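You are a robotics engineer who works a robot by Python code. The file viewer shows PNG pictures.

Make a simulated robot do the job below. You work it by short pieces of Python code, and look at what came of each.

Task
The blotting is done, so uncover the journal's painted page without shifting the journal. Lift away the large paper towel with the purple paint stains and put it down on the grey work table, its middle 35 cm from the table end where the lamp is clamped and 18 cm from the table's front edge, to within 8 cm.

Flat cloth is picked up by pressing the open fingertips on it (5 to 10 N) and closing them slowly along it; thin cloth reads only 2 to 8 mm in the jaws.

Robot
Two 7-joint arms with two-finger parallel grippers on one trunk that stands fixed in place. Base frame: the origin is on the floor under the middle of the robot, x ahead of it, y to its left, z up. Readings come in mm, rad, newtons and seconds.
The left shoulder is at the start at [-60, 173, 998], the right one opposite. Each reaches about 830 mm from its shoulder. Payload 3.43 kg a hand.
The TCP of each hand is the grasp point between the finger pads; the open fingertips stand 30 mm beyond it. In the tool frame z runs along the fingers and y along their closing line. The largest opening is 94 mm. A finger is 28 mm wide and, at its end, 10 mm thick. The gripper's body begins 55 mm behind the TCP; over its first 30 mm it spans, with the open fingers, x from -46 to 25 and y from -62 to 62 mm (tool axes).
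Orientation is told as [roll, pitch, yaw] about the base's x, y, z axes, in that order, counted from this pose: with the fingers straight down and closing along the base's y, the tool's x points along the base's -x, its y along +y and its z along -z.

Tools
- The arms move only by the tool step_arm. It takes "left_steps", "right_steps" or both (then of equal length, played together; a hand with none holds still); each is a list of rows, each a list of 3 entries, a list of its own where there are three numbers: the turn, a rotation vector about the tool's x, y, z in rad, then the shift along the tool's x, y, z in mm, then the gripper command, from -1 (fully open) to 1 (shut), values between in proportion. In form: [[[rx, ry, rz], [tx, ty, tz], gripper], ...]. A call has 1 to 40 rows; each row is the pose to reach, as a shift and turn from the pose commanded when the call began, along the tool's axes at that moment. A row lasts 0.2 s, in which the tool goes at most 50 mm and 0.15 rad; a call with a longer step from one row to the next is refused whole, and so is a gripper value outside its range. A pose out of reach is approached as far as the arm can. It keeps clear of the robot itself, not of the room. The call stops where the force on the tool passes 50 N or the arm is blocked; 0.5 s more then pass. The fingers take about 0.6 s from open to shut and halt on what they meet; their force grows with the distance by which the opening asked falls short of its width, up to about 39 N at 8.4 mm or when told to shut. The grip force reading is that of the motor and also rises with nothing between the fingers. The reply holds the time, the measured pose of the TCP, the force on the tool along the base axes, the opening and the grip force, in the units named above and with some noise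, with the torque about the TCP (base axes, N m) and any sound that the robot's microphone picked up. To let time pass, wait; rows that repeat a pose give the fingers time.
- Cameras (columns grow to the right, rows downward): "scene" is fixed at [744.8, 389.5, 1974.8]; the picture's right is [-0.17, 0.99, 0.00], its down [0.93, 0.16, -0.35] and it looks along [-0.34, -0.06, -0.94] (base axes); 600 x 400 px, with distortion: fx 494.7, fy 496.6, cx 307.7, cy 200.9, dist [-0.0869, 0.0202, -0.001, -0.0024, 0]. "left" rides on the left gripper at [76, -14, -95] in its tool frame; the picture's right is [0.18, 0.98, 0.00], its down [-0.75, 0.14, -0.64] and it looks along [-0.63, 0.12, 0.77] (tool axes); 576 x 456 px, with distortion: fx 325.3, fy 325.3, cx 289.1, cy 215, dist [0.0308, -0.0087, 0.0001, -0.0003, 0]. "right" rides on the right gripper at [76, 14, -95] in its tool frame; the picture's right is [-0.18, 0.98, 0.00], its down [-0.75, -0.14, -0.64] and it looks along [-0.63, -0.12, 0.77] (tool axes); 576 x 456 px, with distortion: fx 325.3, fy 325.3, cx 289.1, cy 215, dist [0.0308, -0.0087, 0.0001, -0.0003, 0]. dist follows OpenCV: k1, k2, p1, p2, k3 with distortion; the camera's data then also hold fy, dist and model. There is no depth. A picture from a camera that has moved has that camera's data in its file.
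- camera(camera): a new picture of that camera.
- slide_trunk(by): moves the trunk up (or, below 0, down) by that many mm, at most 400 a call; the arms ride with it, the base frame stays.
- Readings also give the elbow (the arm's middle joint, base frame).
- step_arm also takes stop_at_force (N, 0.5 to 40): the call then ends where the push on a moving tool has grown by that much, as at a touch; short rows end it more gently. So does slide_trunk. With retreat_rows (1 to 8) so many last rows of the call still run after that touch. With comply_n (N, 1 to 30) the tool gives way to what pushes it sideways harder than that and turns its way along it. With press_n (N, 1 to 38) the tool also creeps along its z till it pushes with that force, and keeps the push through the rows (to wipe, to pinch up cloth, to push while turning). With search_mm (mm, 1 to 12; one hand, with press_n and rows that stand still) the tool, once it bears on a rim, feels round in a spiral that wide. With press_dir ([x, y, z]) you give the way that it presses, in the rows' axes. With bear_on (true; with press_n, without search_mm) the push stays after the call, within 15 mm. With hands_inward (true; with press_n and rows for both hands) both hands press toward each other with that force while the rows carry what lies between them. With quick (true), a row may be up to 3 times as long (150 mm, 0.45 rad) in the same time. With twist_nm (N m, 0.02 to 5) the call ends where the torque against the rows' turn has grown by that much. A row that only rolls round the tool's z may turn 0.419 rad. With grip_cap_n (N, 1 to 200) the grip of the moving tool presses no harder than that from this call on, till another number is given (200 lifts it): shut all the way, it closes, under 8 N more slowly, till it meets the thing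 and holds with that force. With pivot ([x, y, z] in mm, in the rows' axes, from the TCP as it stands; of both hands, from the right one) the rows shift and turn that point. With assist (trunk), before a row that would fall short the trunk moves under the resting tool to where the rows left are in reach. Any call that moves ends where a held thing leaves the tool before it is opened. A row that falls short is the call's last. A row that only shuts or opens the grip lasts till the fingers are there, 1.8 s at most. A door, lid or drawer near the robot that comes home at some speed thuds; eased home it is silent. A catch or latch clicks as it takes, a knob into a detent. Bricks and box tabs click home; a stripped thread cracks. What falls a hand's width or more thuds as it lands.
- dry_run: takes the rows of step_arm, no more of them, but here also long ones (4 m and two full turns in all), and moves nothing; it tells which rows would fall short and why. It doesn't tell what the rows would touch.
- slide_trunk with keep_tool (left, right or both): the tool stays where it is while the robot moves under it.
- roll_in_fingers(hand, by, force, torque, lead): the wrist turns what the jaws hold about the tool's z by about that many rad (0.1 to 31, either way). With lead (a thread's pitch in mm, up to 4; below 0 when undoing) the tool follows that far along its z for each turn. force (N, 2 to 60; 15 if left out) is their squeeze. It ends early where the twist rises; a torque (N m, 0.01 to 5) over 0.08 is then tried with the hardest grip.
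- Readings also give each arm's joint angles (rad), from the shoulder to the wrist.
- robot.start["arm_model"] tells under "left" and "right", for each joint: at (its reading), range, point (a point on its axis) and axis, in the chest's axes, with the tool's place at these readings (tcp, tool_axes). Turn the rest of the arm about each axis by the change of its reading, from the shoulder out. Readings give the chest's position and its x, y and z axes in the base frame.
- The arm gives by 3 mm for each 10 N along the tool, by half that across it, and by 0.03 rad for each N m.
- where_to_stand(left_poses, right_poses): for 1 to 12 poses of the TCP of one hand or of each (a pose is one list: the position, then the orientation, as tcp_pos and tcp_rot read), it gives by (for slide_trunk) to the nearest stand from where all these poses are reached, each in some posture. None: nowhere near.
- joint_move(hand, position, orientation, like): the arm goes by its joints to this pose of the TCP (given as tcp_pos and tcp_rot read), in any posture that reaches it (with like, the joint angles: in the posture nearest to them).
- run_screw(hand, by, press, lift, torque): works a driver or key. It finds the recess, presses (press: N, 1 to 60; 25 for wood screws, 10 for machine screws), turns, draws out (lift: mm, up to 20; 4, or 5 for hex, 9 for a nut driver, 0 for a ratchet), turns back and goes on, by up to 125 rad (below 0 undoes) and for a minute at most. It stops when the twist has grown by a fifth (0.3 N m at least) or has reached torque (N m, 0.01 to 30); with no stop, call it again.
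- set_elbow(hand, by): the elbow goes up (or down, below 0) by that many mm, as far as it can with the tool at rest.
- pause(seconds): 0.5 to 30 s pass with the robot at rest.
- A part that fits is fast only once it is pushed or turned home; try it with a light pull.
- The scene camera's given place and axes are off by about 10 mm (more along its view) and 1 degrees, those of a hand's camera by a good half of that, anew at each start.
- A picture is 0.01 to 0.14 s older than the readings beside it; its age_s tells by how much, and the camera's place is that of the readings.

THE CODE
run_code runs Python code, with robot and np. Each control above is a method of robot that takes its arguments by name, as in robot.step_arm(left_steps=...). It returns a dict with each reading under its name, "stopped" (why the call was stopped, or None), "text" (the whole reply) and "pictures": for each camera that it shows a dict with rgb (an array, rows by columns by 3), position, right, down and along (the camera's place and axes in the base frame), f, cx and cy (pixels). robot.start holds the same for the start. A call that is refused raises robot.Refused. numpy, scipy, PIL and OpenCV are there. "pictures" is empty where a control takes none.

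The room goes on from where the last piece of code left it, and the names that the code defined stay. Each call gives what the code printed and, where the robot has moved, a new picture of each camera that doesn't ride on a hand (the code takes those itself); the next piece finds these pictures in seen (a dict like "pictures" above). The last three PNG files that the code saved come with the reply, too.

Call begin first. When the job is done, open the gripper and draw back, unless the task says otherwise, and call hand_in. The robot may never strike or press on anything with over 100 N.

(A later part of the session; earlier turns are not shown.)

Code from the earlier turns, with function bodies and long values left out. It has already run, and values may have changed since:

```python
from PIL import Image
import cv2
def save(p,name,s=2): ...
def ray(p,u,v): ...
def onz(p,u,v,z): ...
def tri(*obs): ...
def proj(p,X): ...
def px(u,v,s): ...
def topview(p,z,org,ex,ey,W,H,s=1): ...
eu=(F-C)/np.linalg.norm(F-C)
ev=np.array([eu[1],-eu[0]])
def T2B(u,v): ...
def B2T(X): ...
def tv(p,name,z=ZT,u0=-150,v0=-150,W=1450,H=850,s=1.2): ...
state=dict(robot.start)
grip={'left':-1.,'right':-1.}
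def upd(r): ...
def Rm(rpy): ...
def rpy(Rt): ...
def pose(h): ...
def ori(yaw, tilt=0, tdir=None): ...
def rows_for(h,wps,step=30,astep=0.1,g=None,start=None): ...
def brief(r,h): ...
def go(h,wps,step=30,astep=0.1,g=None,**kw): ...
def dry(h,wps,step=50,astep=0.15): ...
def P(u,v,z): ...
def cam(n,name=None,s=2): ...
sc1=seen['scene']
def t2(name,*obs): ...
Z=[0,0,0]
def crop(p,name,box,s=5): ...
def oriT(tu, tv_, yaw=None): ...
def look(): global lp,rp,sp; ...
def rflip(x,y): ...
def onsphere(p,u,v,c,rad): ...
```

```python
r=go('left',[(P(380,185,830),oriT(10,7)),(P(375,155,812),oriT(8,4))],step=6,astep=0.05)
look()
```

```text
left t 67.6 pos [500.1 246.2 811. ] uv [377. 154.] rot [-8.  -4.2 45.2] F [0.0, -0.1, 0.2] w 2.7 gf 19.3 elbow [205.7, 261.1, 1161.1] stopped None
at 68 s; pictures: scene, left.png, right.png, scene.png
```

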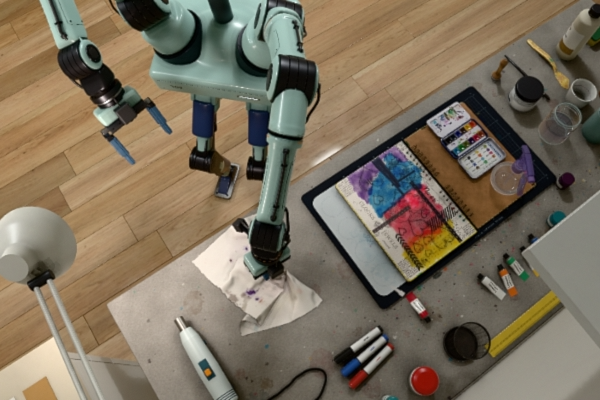

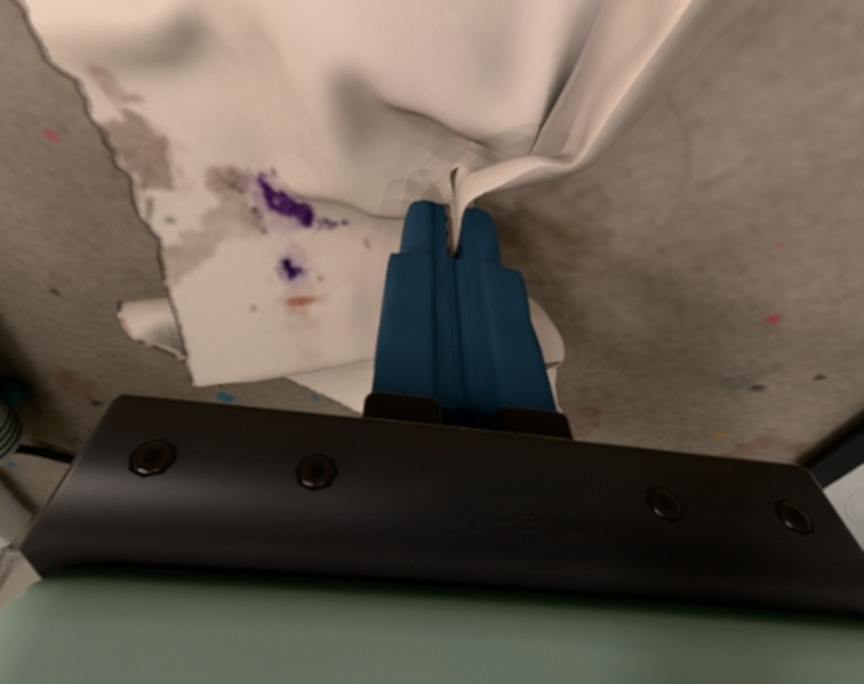

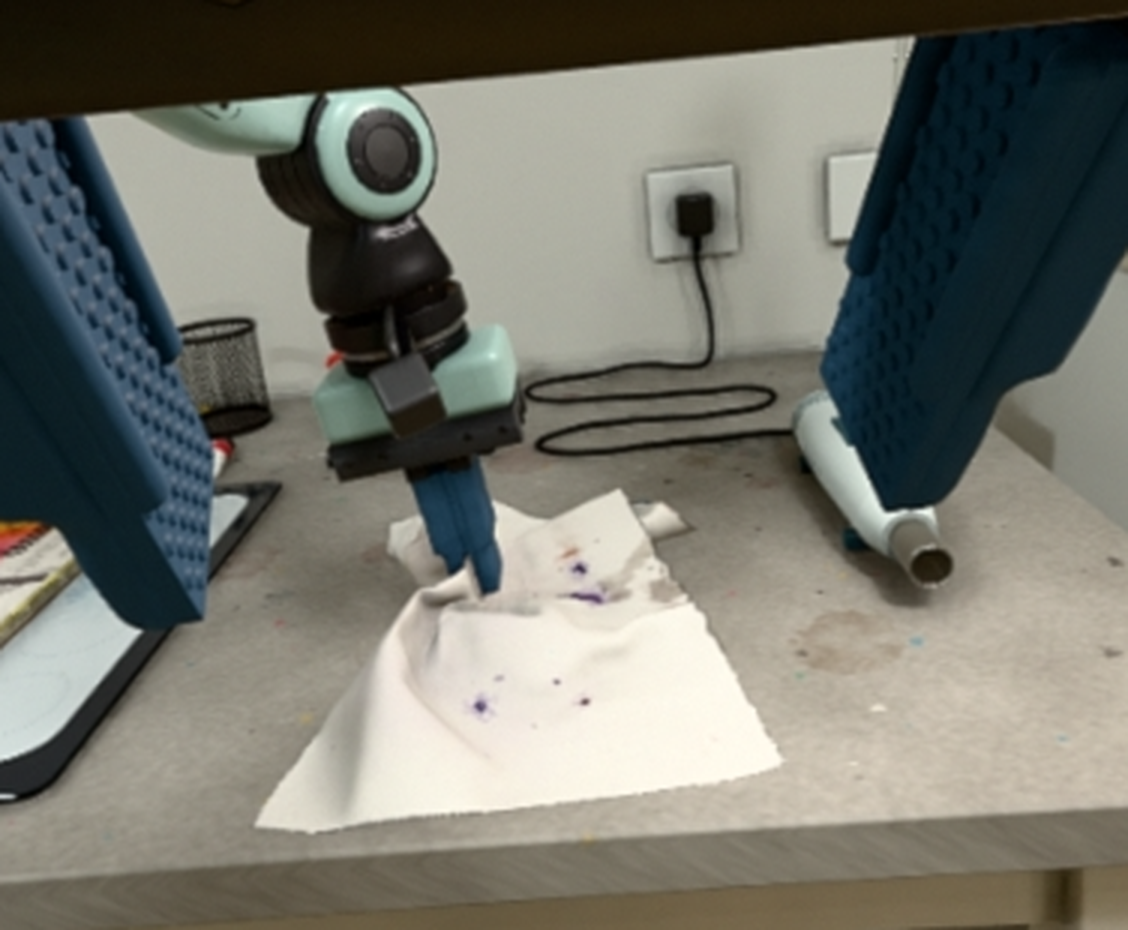

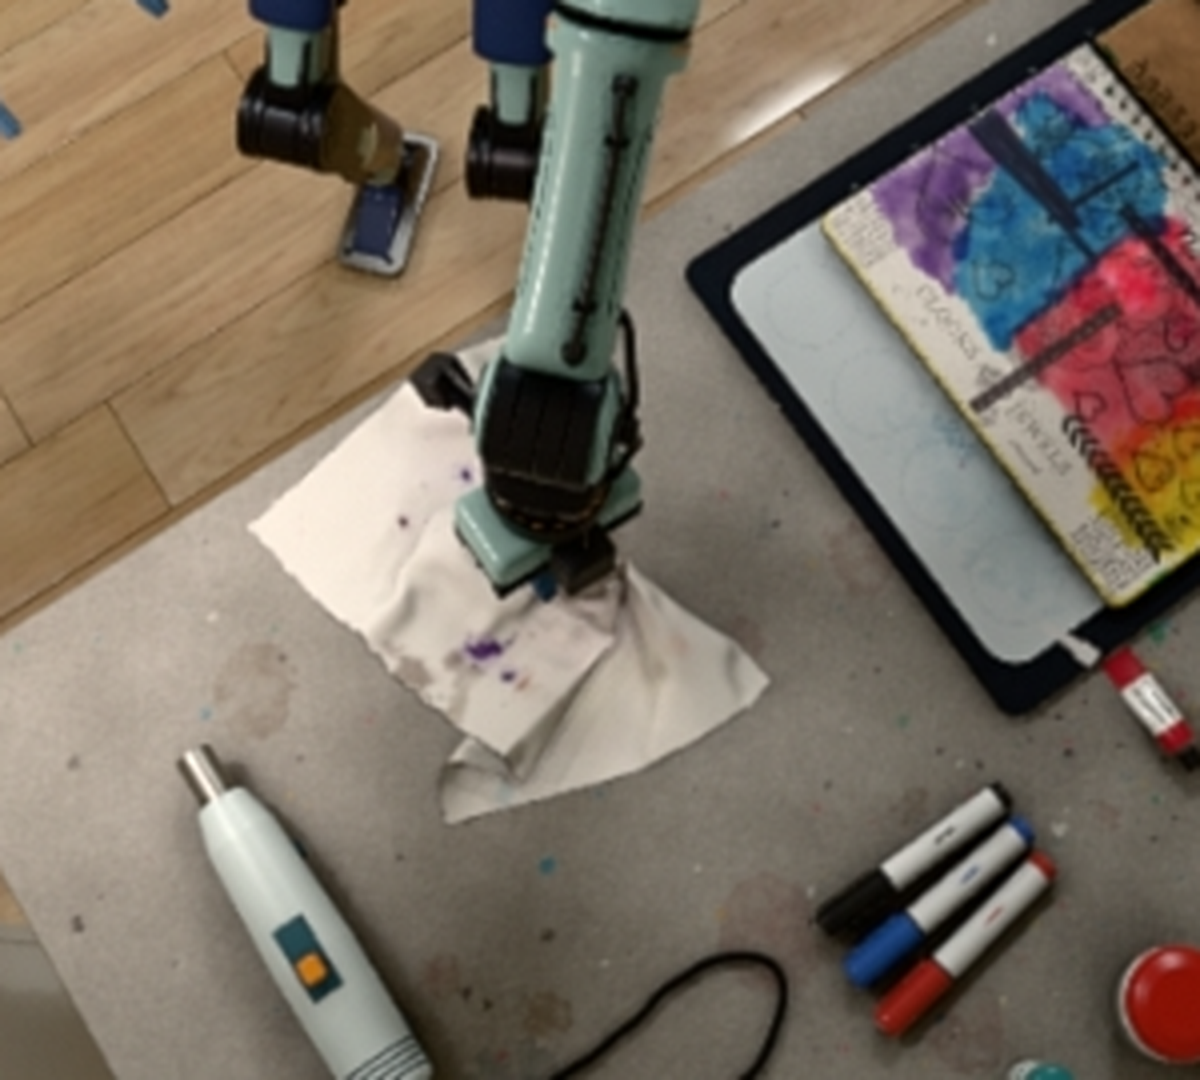

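```python
r=go('left',[(P(388,185,810),oriT(5,5))],step=6,astep=0.05)
r=go('left',[(P(388,185,785),oriT(5,5))],step=2,stop_at_force=2.5)
p_,R_=pose('left'); print('touch z',p_[2])
r=go('left',[(p_+[0,0,5],None)],step=3)
rows=[[Z,Z,float(g)] for g in np.linspace(1,-0.5,12)]+[[Z,Z,-0.5]]*2
r=upd(robot.step_arm(left_steps=rows)); grip['left']=-0.5; brief(r,'left')
look()
```

```text
left t 69.3 pos [515.4 274.9 811.1] uv [387. 185.] rot [-4.9 -4.8 45. ] F [-0.4, -0.1, -0.5] w 2.7 gf 18.8 elbow [217.6, 265.2, 1140.1] stopped None
left t 72.2 pos [514.1 273.3 793.4] uv [387. 183.] rot [-4.9 -4.8 45. ] F [-0.1, -0.2, 1.4] w 2.7 gf 19.0 elbow [221.5, 264.0, 1131.4] stopped stopped in row 12 (left hand): the force on the tool changed by as much as was asked; the commanded pose now lies on the row's line, as far along as the tool got
touch z 793.4
left t 73.0 pos [513.3 275.4 798.2] uv [389. 184.] rot [-5.  -4.9 45. ] F [0.9, 0.2, 0.7] w 2.7 gf 19.3 elbow [221.4, 267.6, 1132.3] stopped None
left t 75.9 pos [513.3 275.2 798.3] uv [389. 184.] rot [-5.  -4.9 45. ] F [0.3, 0.0, -1.3] w 70.7 gf 0.1 elbow [221.4, 267.6, 1132.3] stopped None
at 76 s; pictures: scene, left.png, right.png, scene.png
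```

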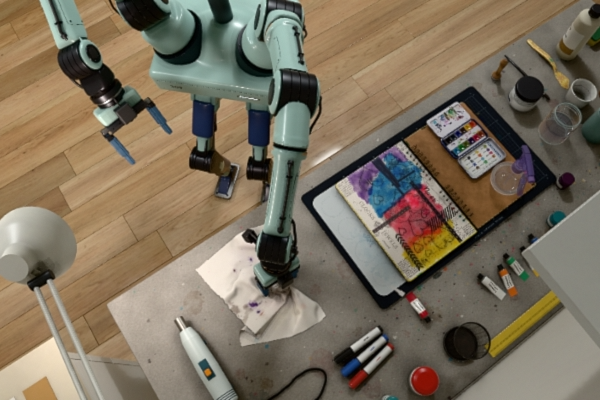

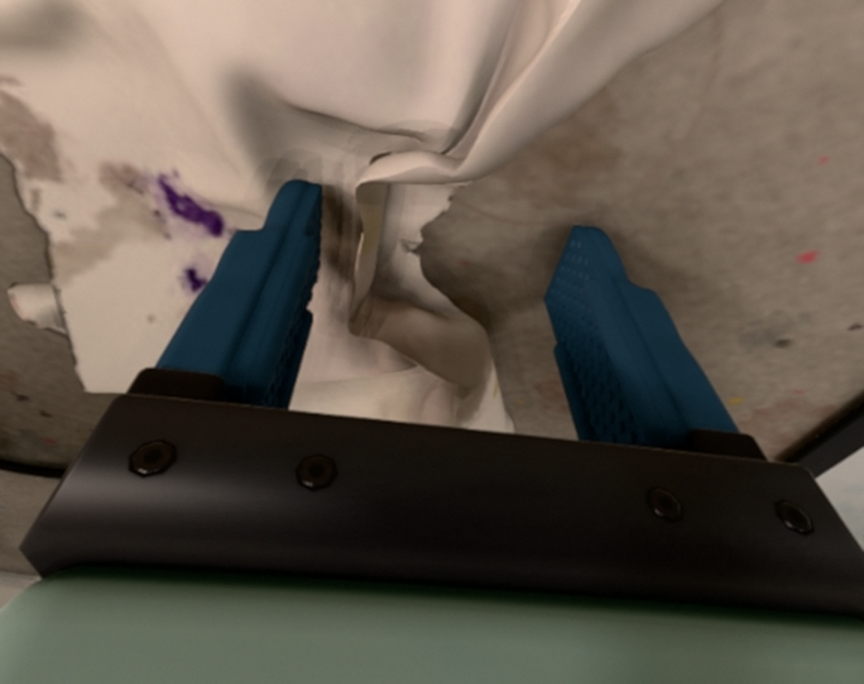

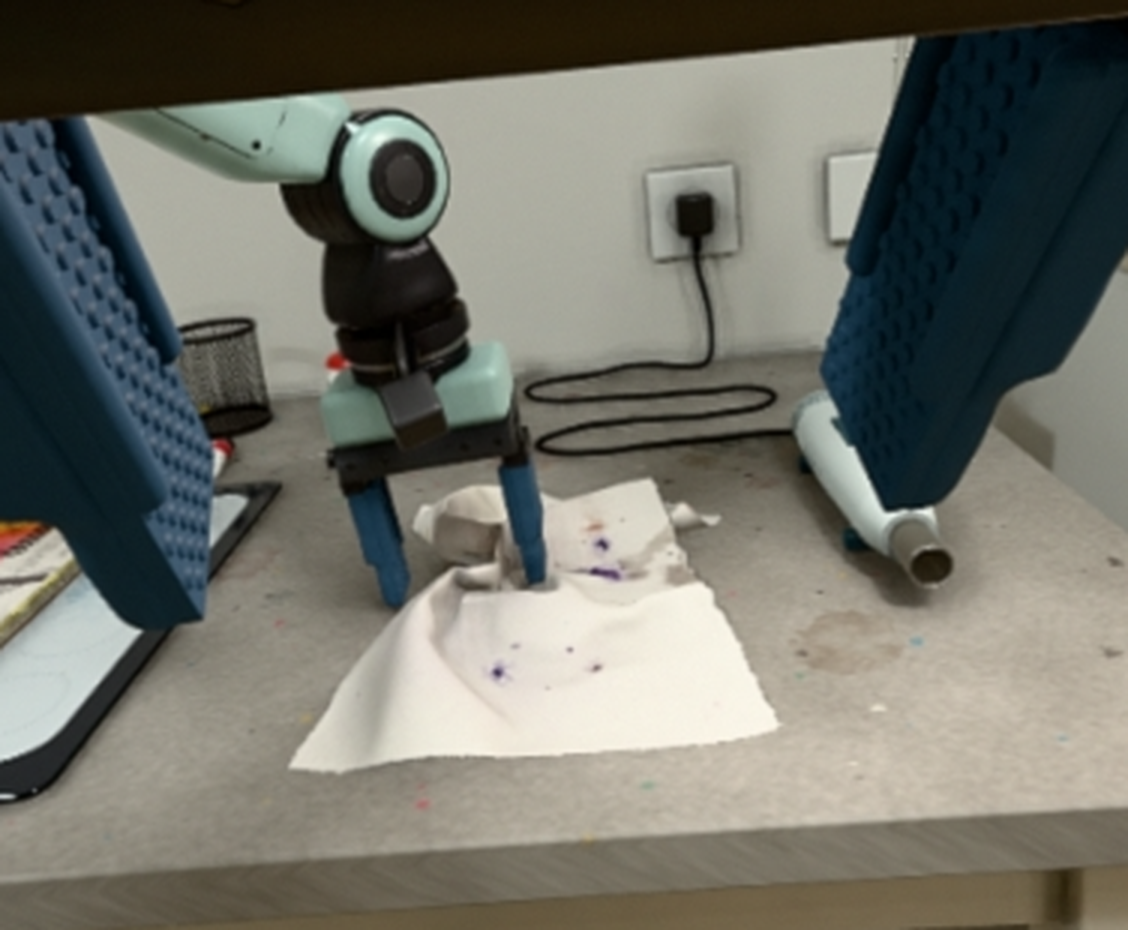

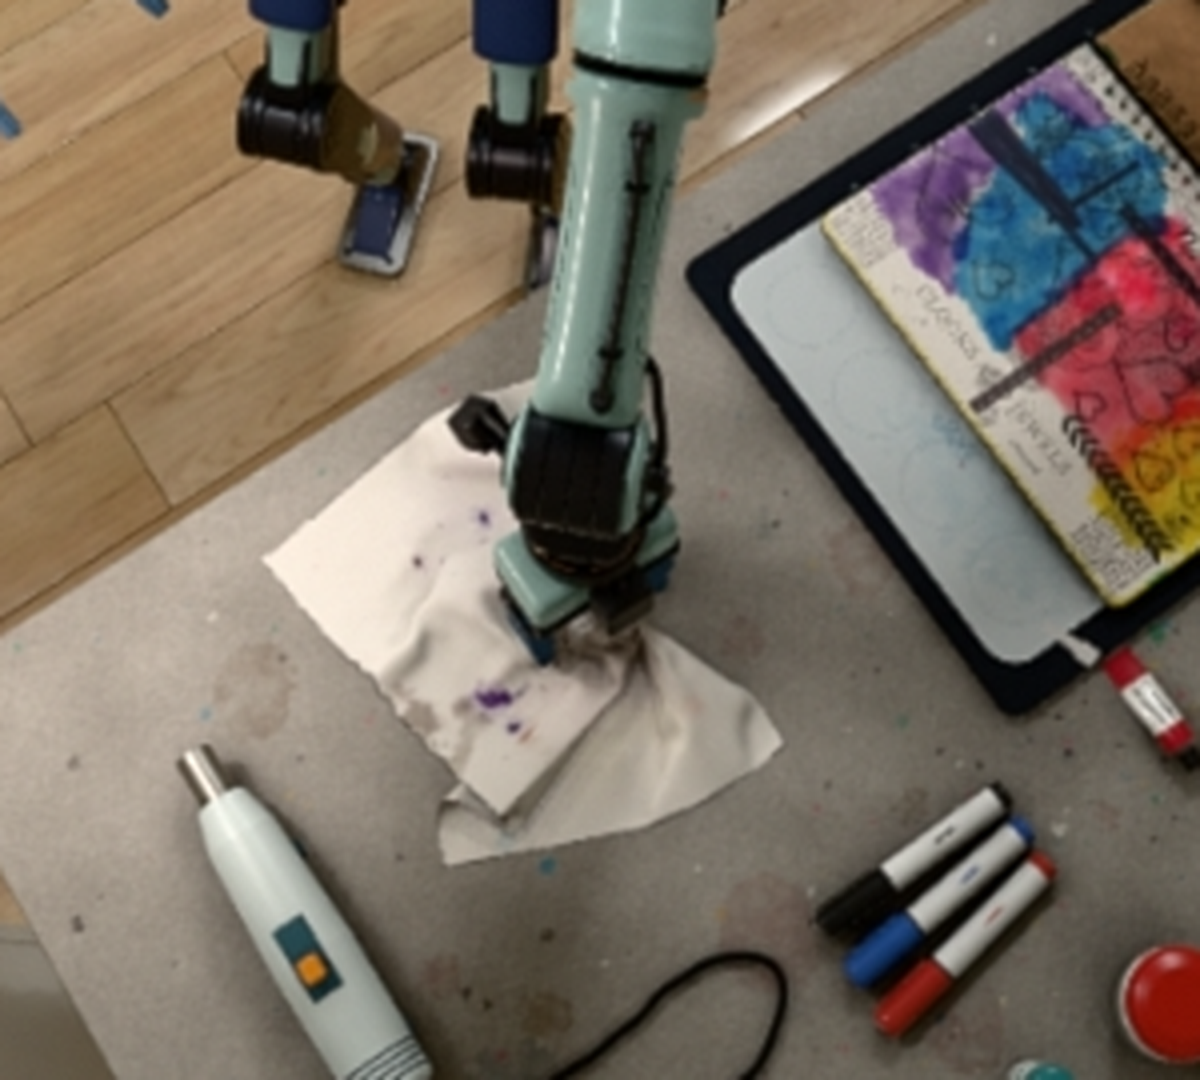

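```python
r=go('left',[(P(389,184,880),oriT(5,5))],step=10)
r=go('left',[(P(390,110,1000),oriT(5,0))],step=20,g=-1.)
la=cam('left','left.png')
r=go('left',[(P(600,-20,1020),oriT(0,0))],step=25)
robot.pause(seconds=1)
sp=cam('scene'); tv(sp,'top.png',z=760,u0=-50,v0=-50,W=750,H=550,s=2)
rp=cam('right'); Image.fromarray(rp['rgb'][::-1,::-1]).crop((100,120,476,430)).resize((1128,930),Image.LANCZOS).save('right.png')
```

```text
left t 78.2 pos [516.2 274.5 879.4] uv [386. 186.] rot [-5.  -4.9 45. ] F [0.4, 0.3, -0.1] w 70.7 gf 0.1 elbow [201.3, 259.7, 1165.8] stopped None
left t 80.4 pos [456.1 224.3 999.4] uv [392. 108.] rot [-5.2 -0.5 44.5] F [-0.3, -0.4, 0.1] w 93.5 gf 0.1 elbow [142.1, 258.4, 1234.7] stopped None
left t 83.1 pos [ 220.4  284.  1020.8] uv [600. -18.] rot [-0.2  0.1 44.3] F [1.4, -0.2, 0.1] w 93.5 gf 0.0 elbow [-71.6, 287.6, 1298.9] stopped None
at 84 s; pictures: scene, left.png, top.png, right.png
```

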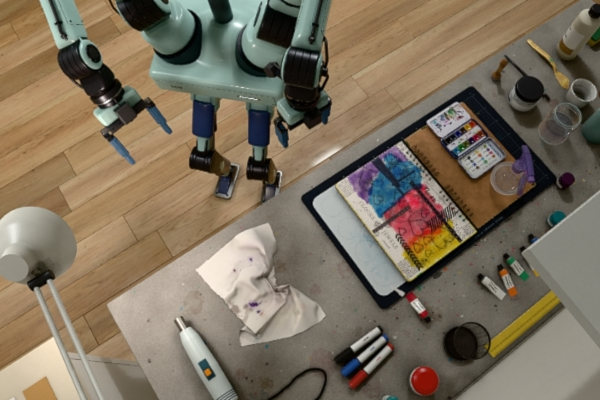

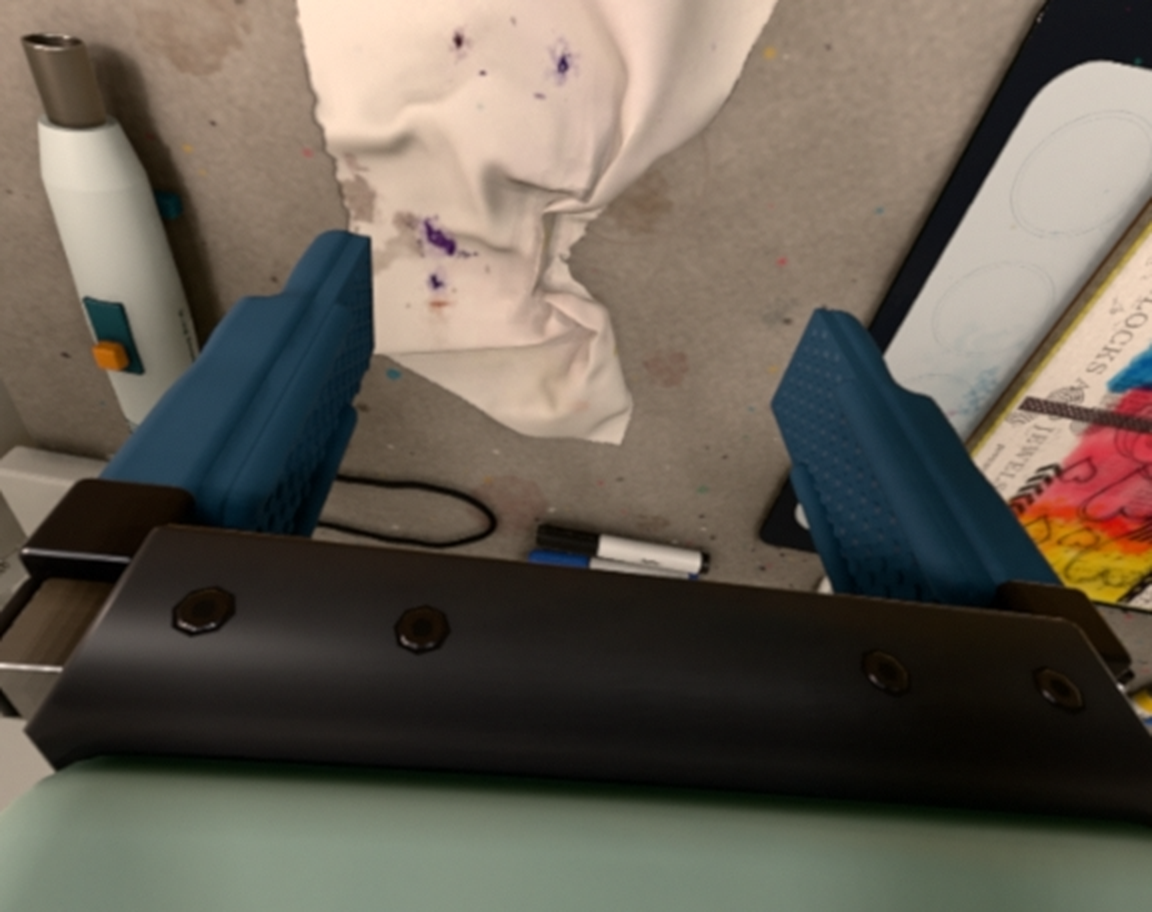

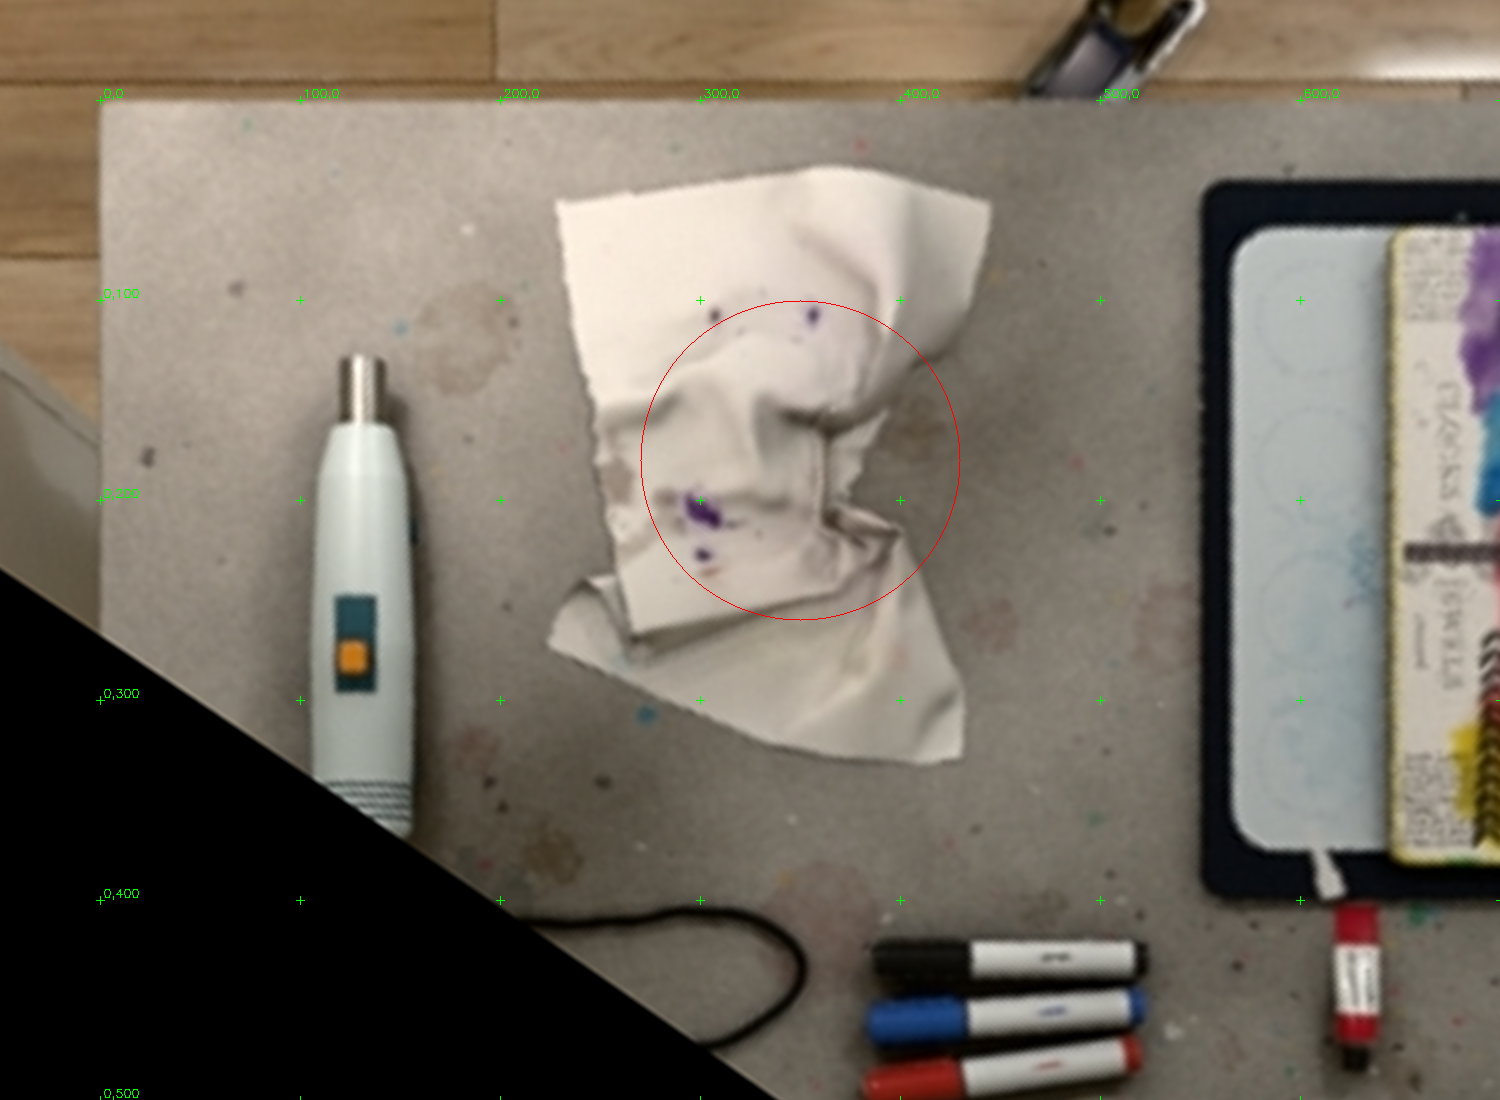

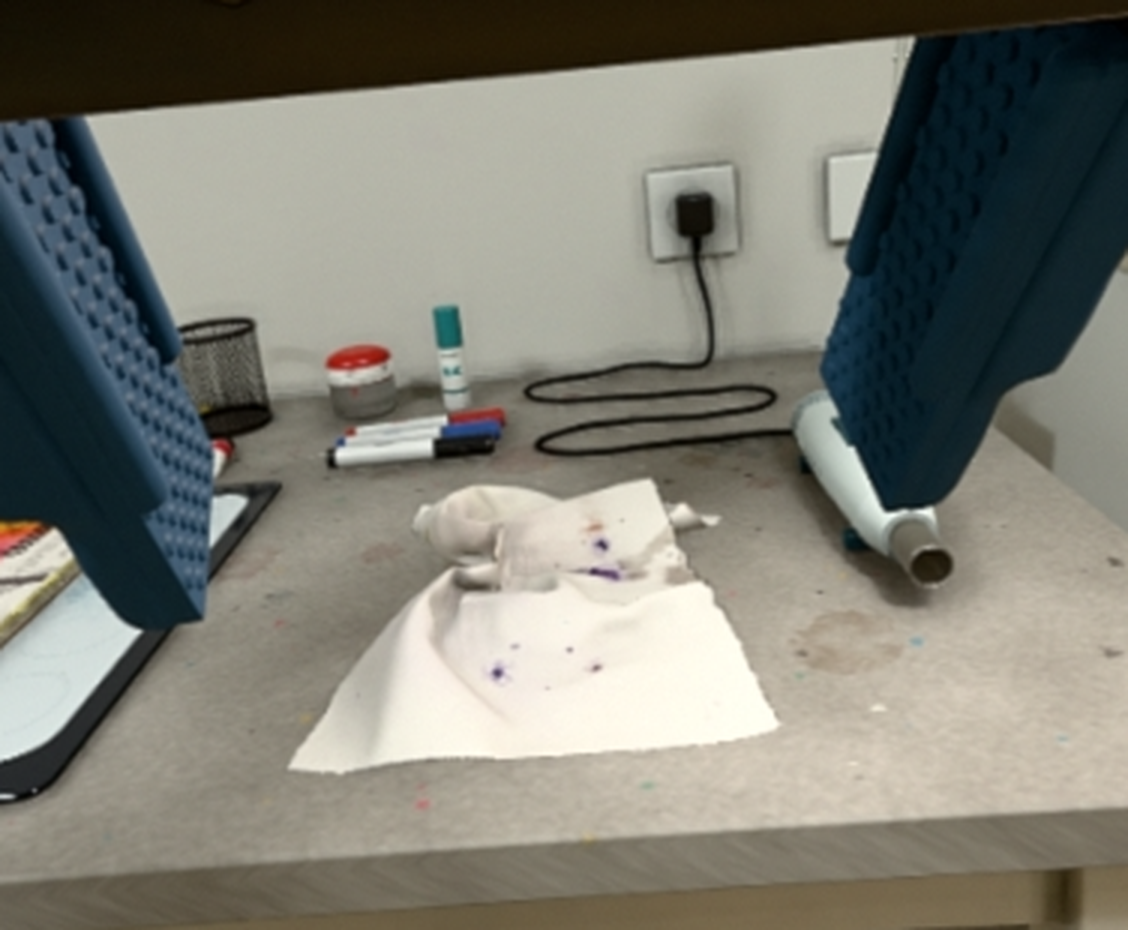

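```python
a=topview(sc1,760,T2B(0,0),eu,ev,1300,650,1).astype(float); b=topview(sp,760,T2B(0,0),eu,ev,1300,650,1).astype(float)
d=(b-a).mean(2); m=np.zeros(d.shape,np.uint8); m[15:380,180:500]=(d[15:380,180:500]>22)
m=cv2.morphologyEx(m,cv2.MORPH_CLOSE,np.ones((15,15),np.uint8)); m=cv2.morphologyEx(m,cv2.MORPH_OPEN,np.ones((5,5),np.uint8))
vv,uu=np.nonzero(m); print('middle',uu.mean().round(),vv.mean().round(),'extent',uu.min(),uu.max(),vv.min(),vv.max())
for n,(u0,u1,v0,v1) in dict(journal_rings=(868,915,90,350),journal_front_corner=(1060,1120,45,90),paintbox=(960,1100,55,270),bottle=(990,1160,270,375),red_tube=(605,650,420,490),markers=(380,530,415,505),gun=(95,165,120,340)).items():
    A=cv2.cvtColor(a[v0:v1,u0:u1].astype(np.uint8),cv2.COLOR_RGB2GRAY); B=cv2.cvtColor(b[v0-8:v1+8,u0-8:u1+8].astype(np.uint8),cv2.COLOR_RGB2GRAY)
    res=cv2.matchTemplate(B,A,cv2.TM_CCOEFF_NORMED); _,mx,_,loc=cv2.minMaxLoc(res); print(n,'shift mm',np.array(loc)-8,round(mx,3))
Image.fromarray(np.vstack([a,b]).astype(np.uint8)).save('cmp.png')
print(state['left_grip_width'],state['right_grip_width'])
```

```text
middle 335.0 181.0 extent 225 447 32 379
journal_rings shift mm [0 0] 0.993
journal_front_corner shift mm [0 0] 1.0
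paintbox shift mm [0 0] 0.998
bottle shift mm [0 0] 0.997
red_tube shift mm [0 0] 1.0
markers shift mm [0 0] 0.992
gun shift mm [0 0] 0.998
93.5 93.9
at 84 s; pictures: cmp.png
```

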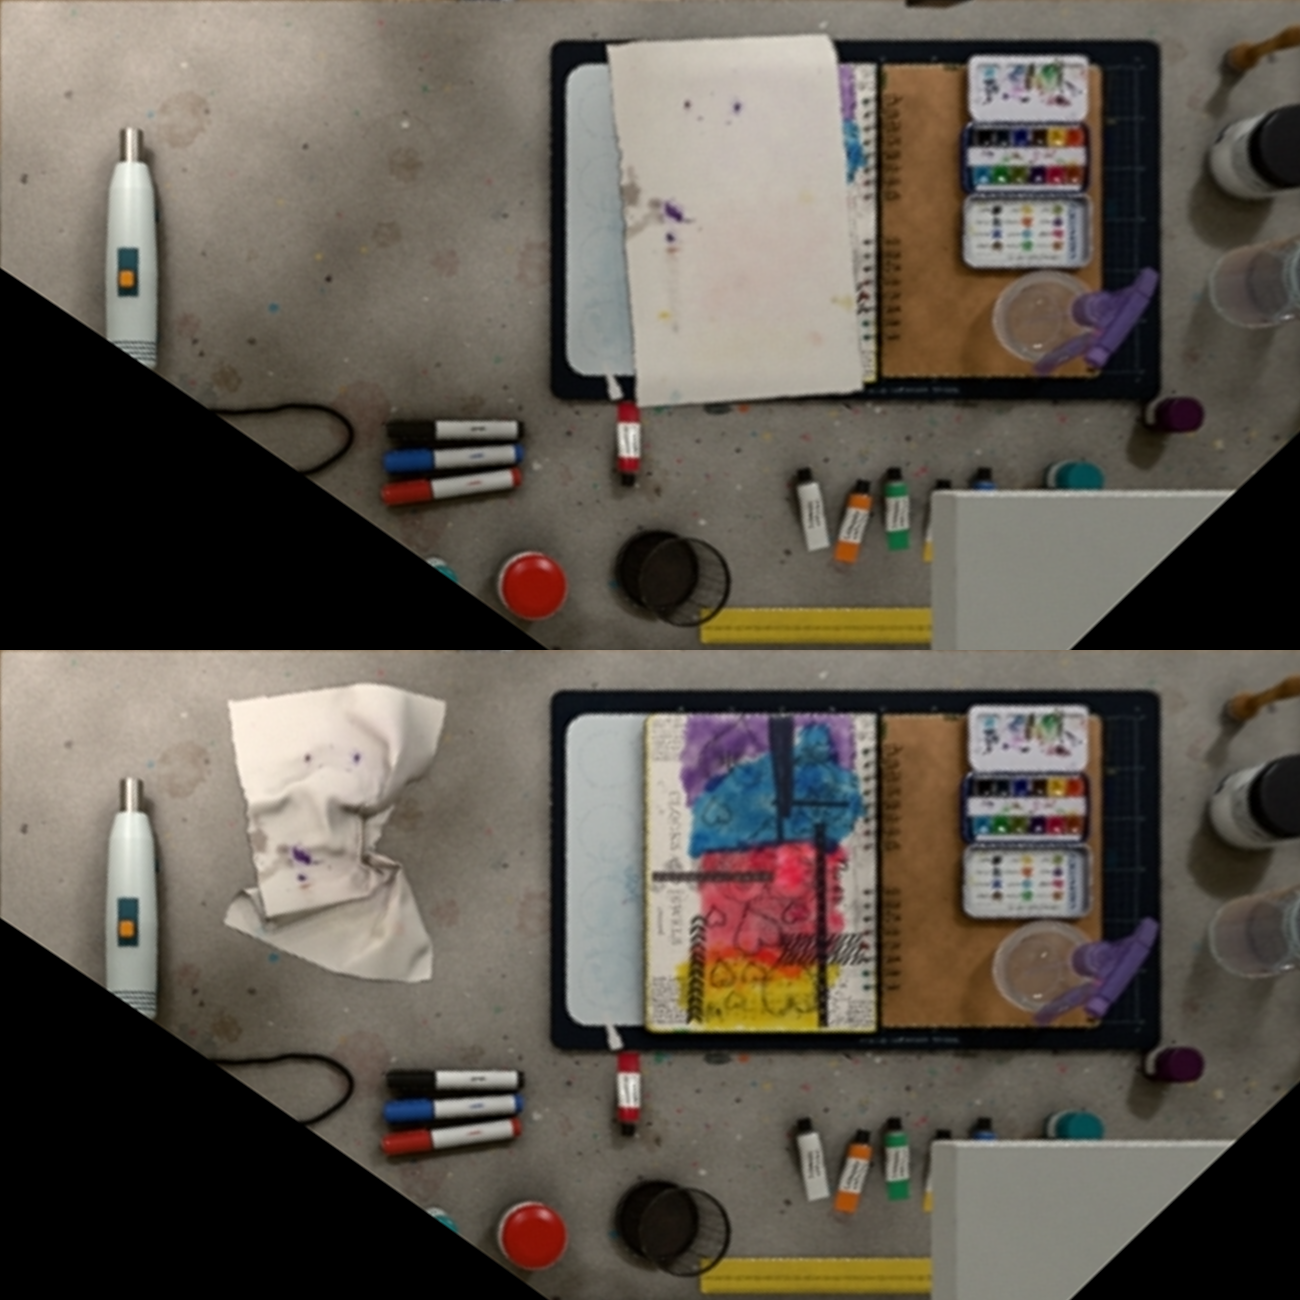

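Request:
hand_in()

```text
Handed in.
```

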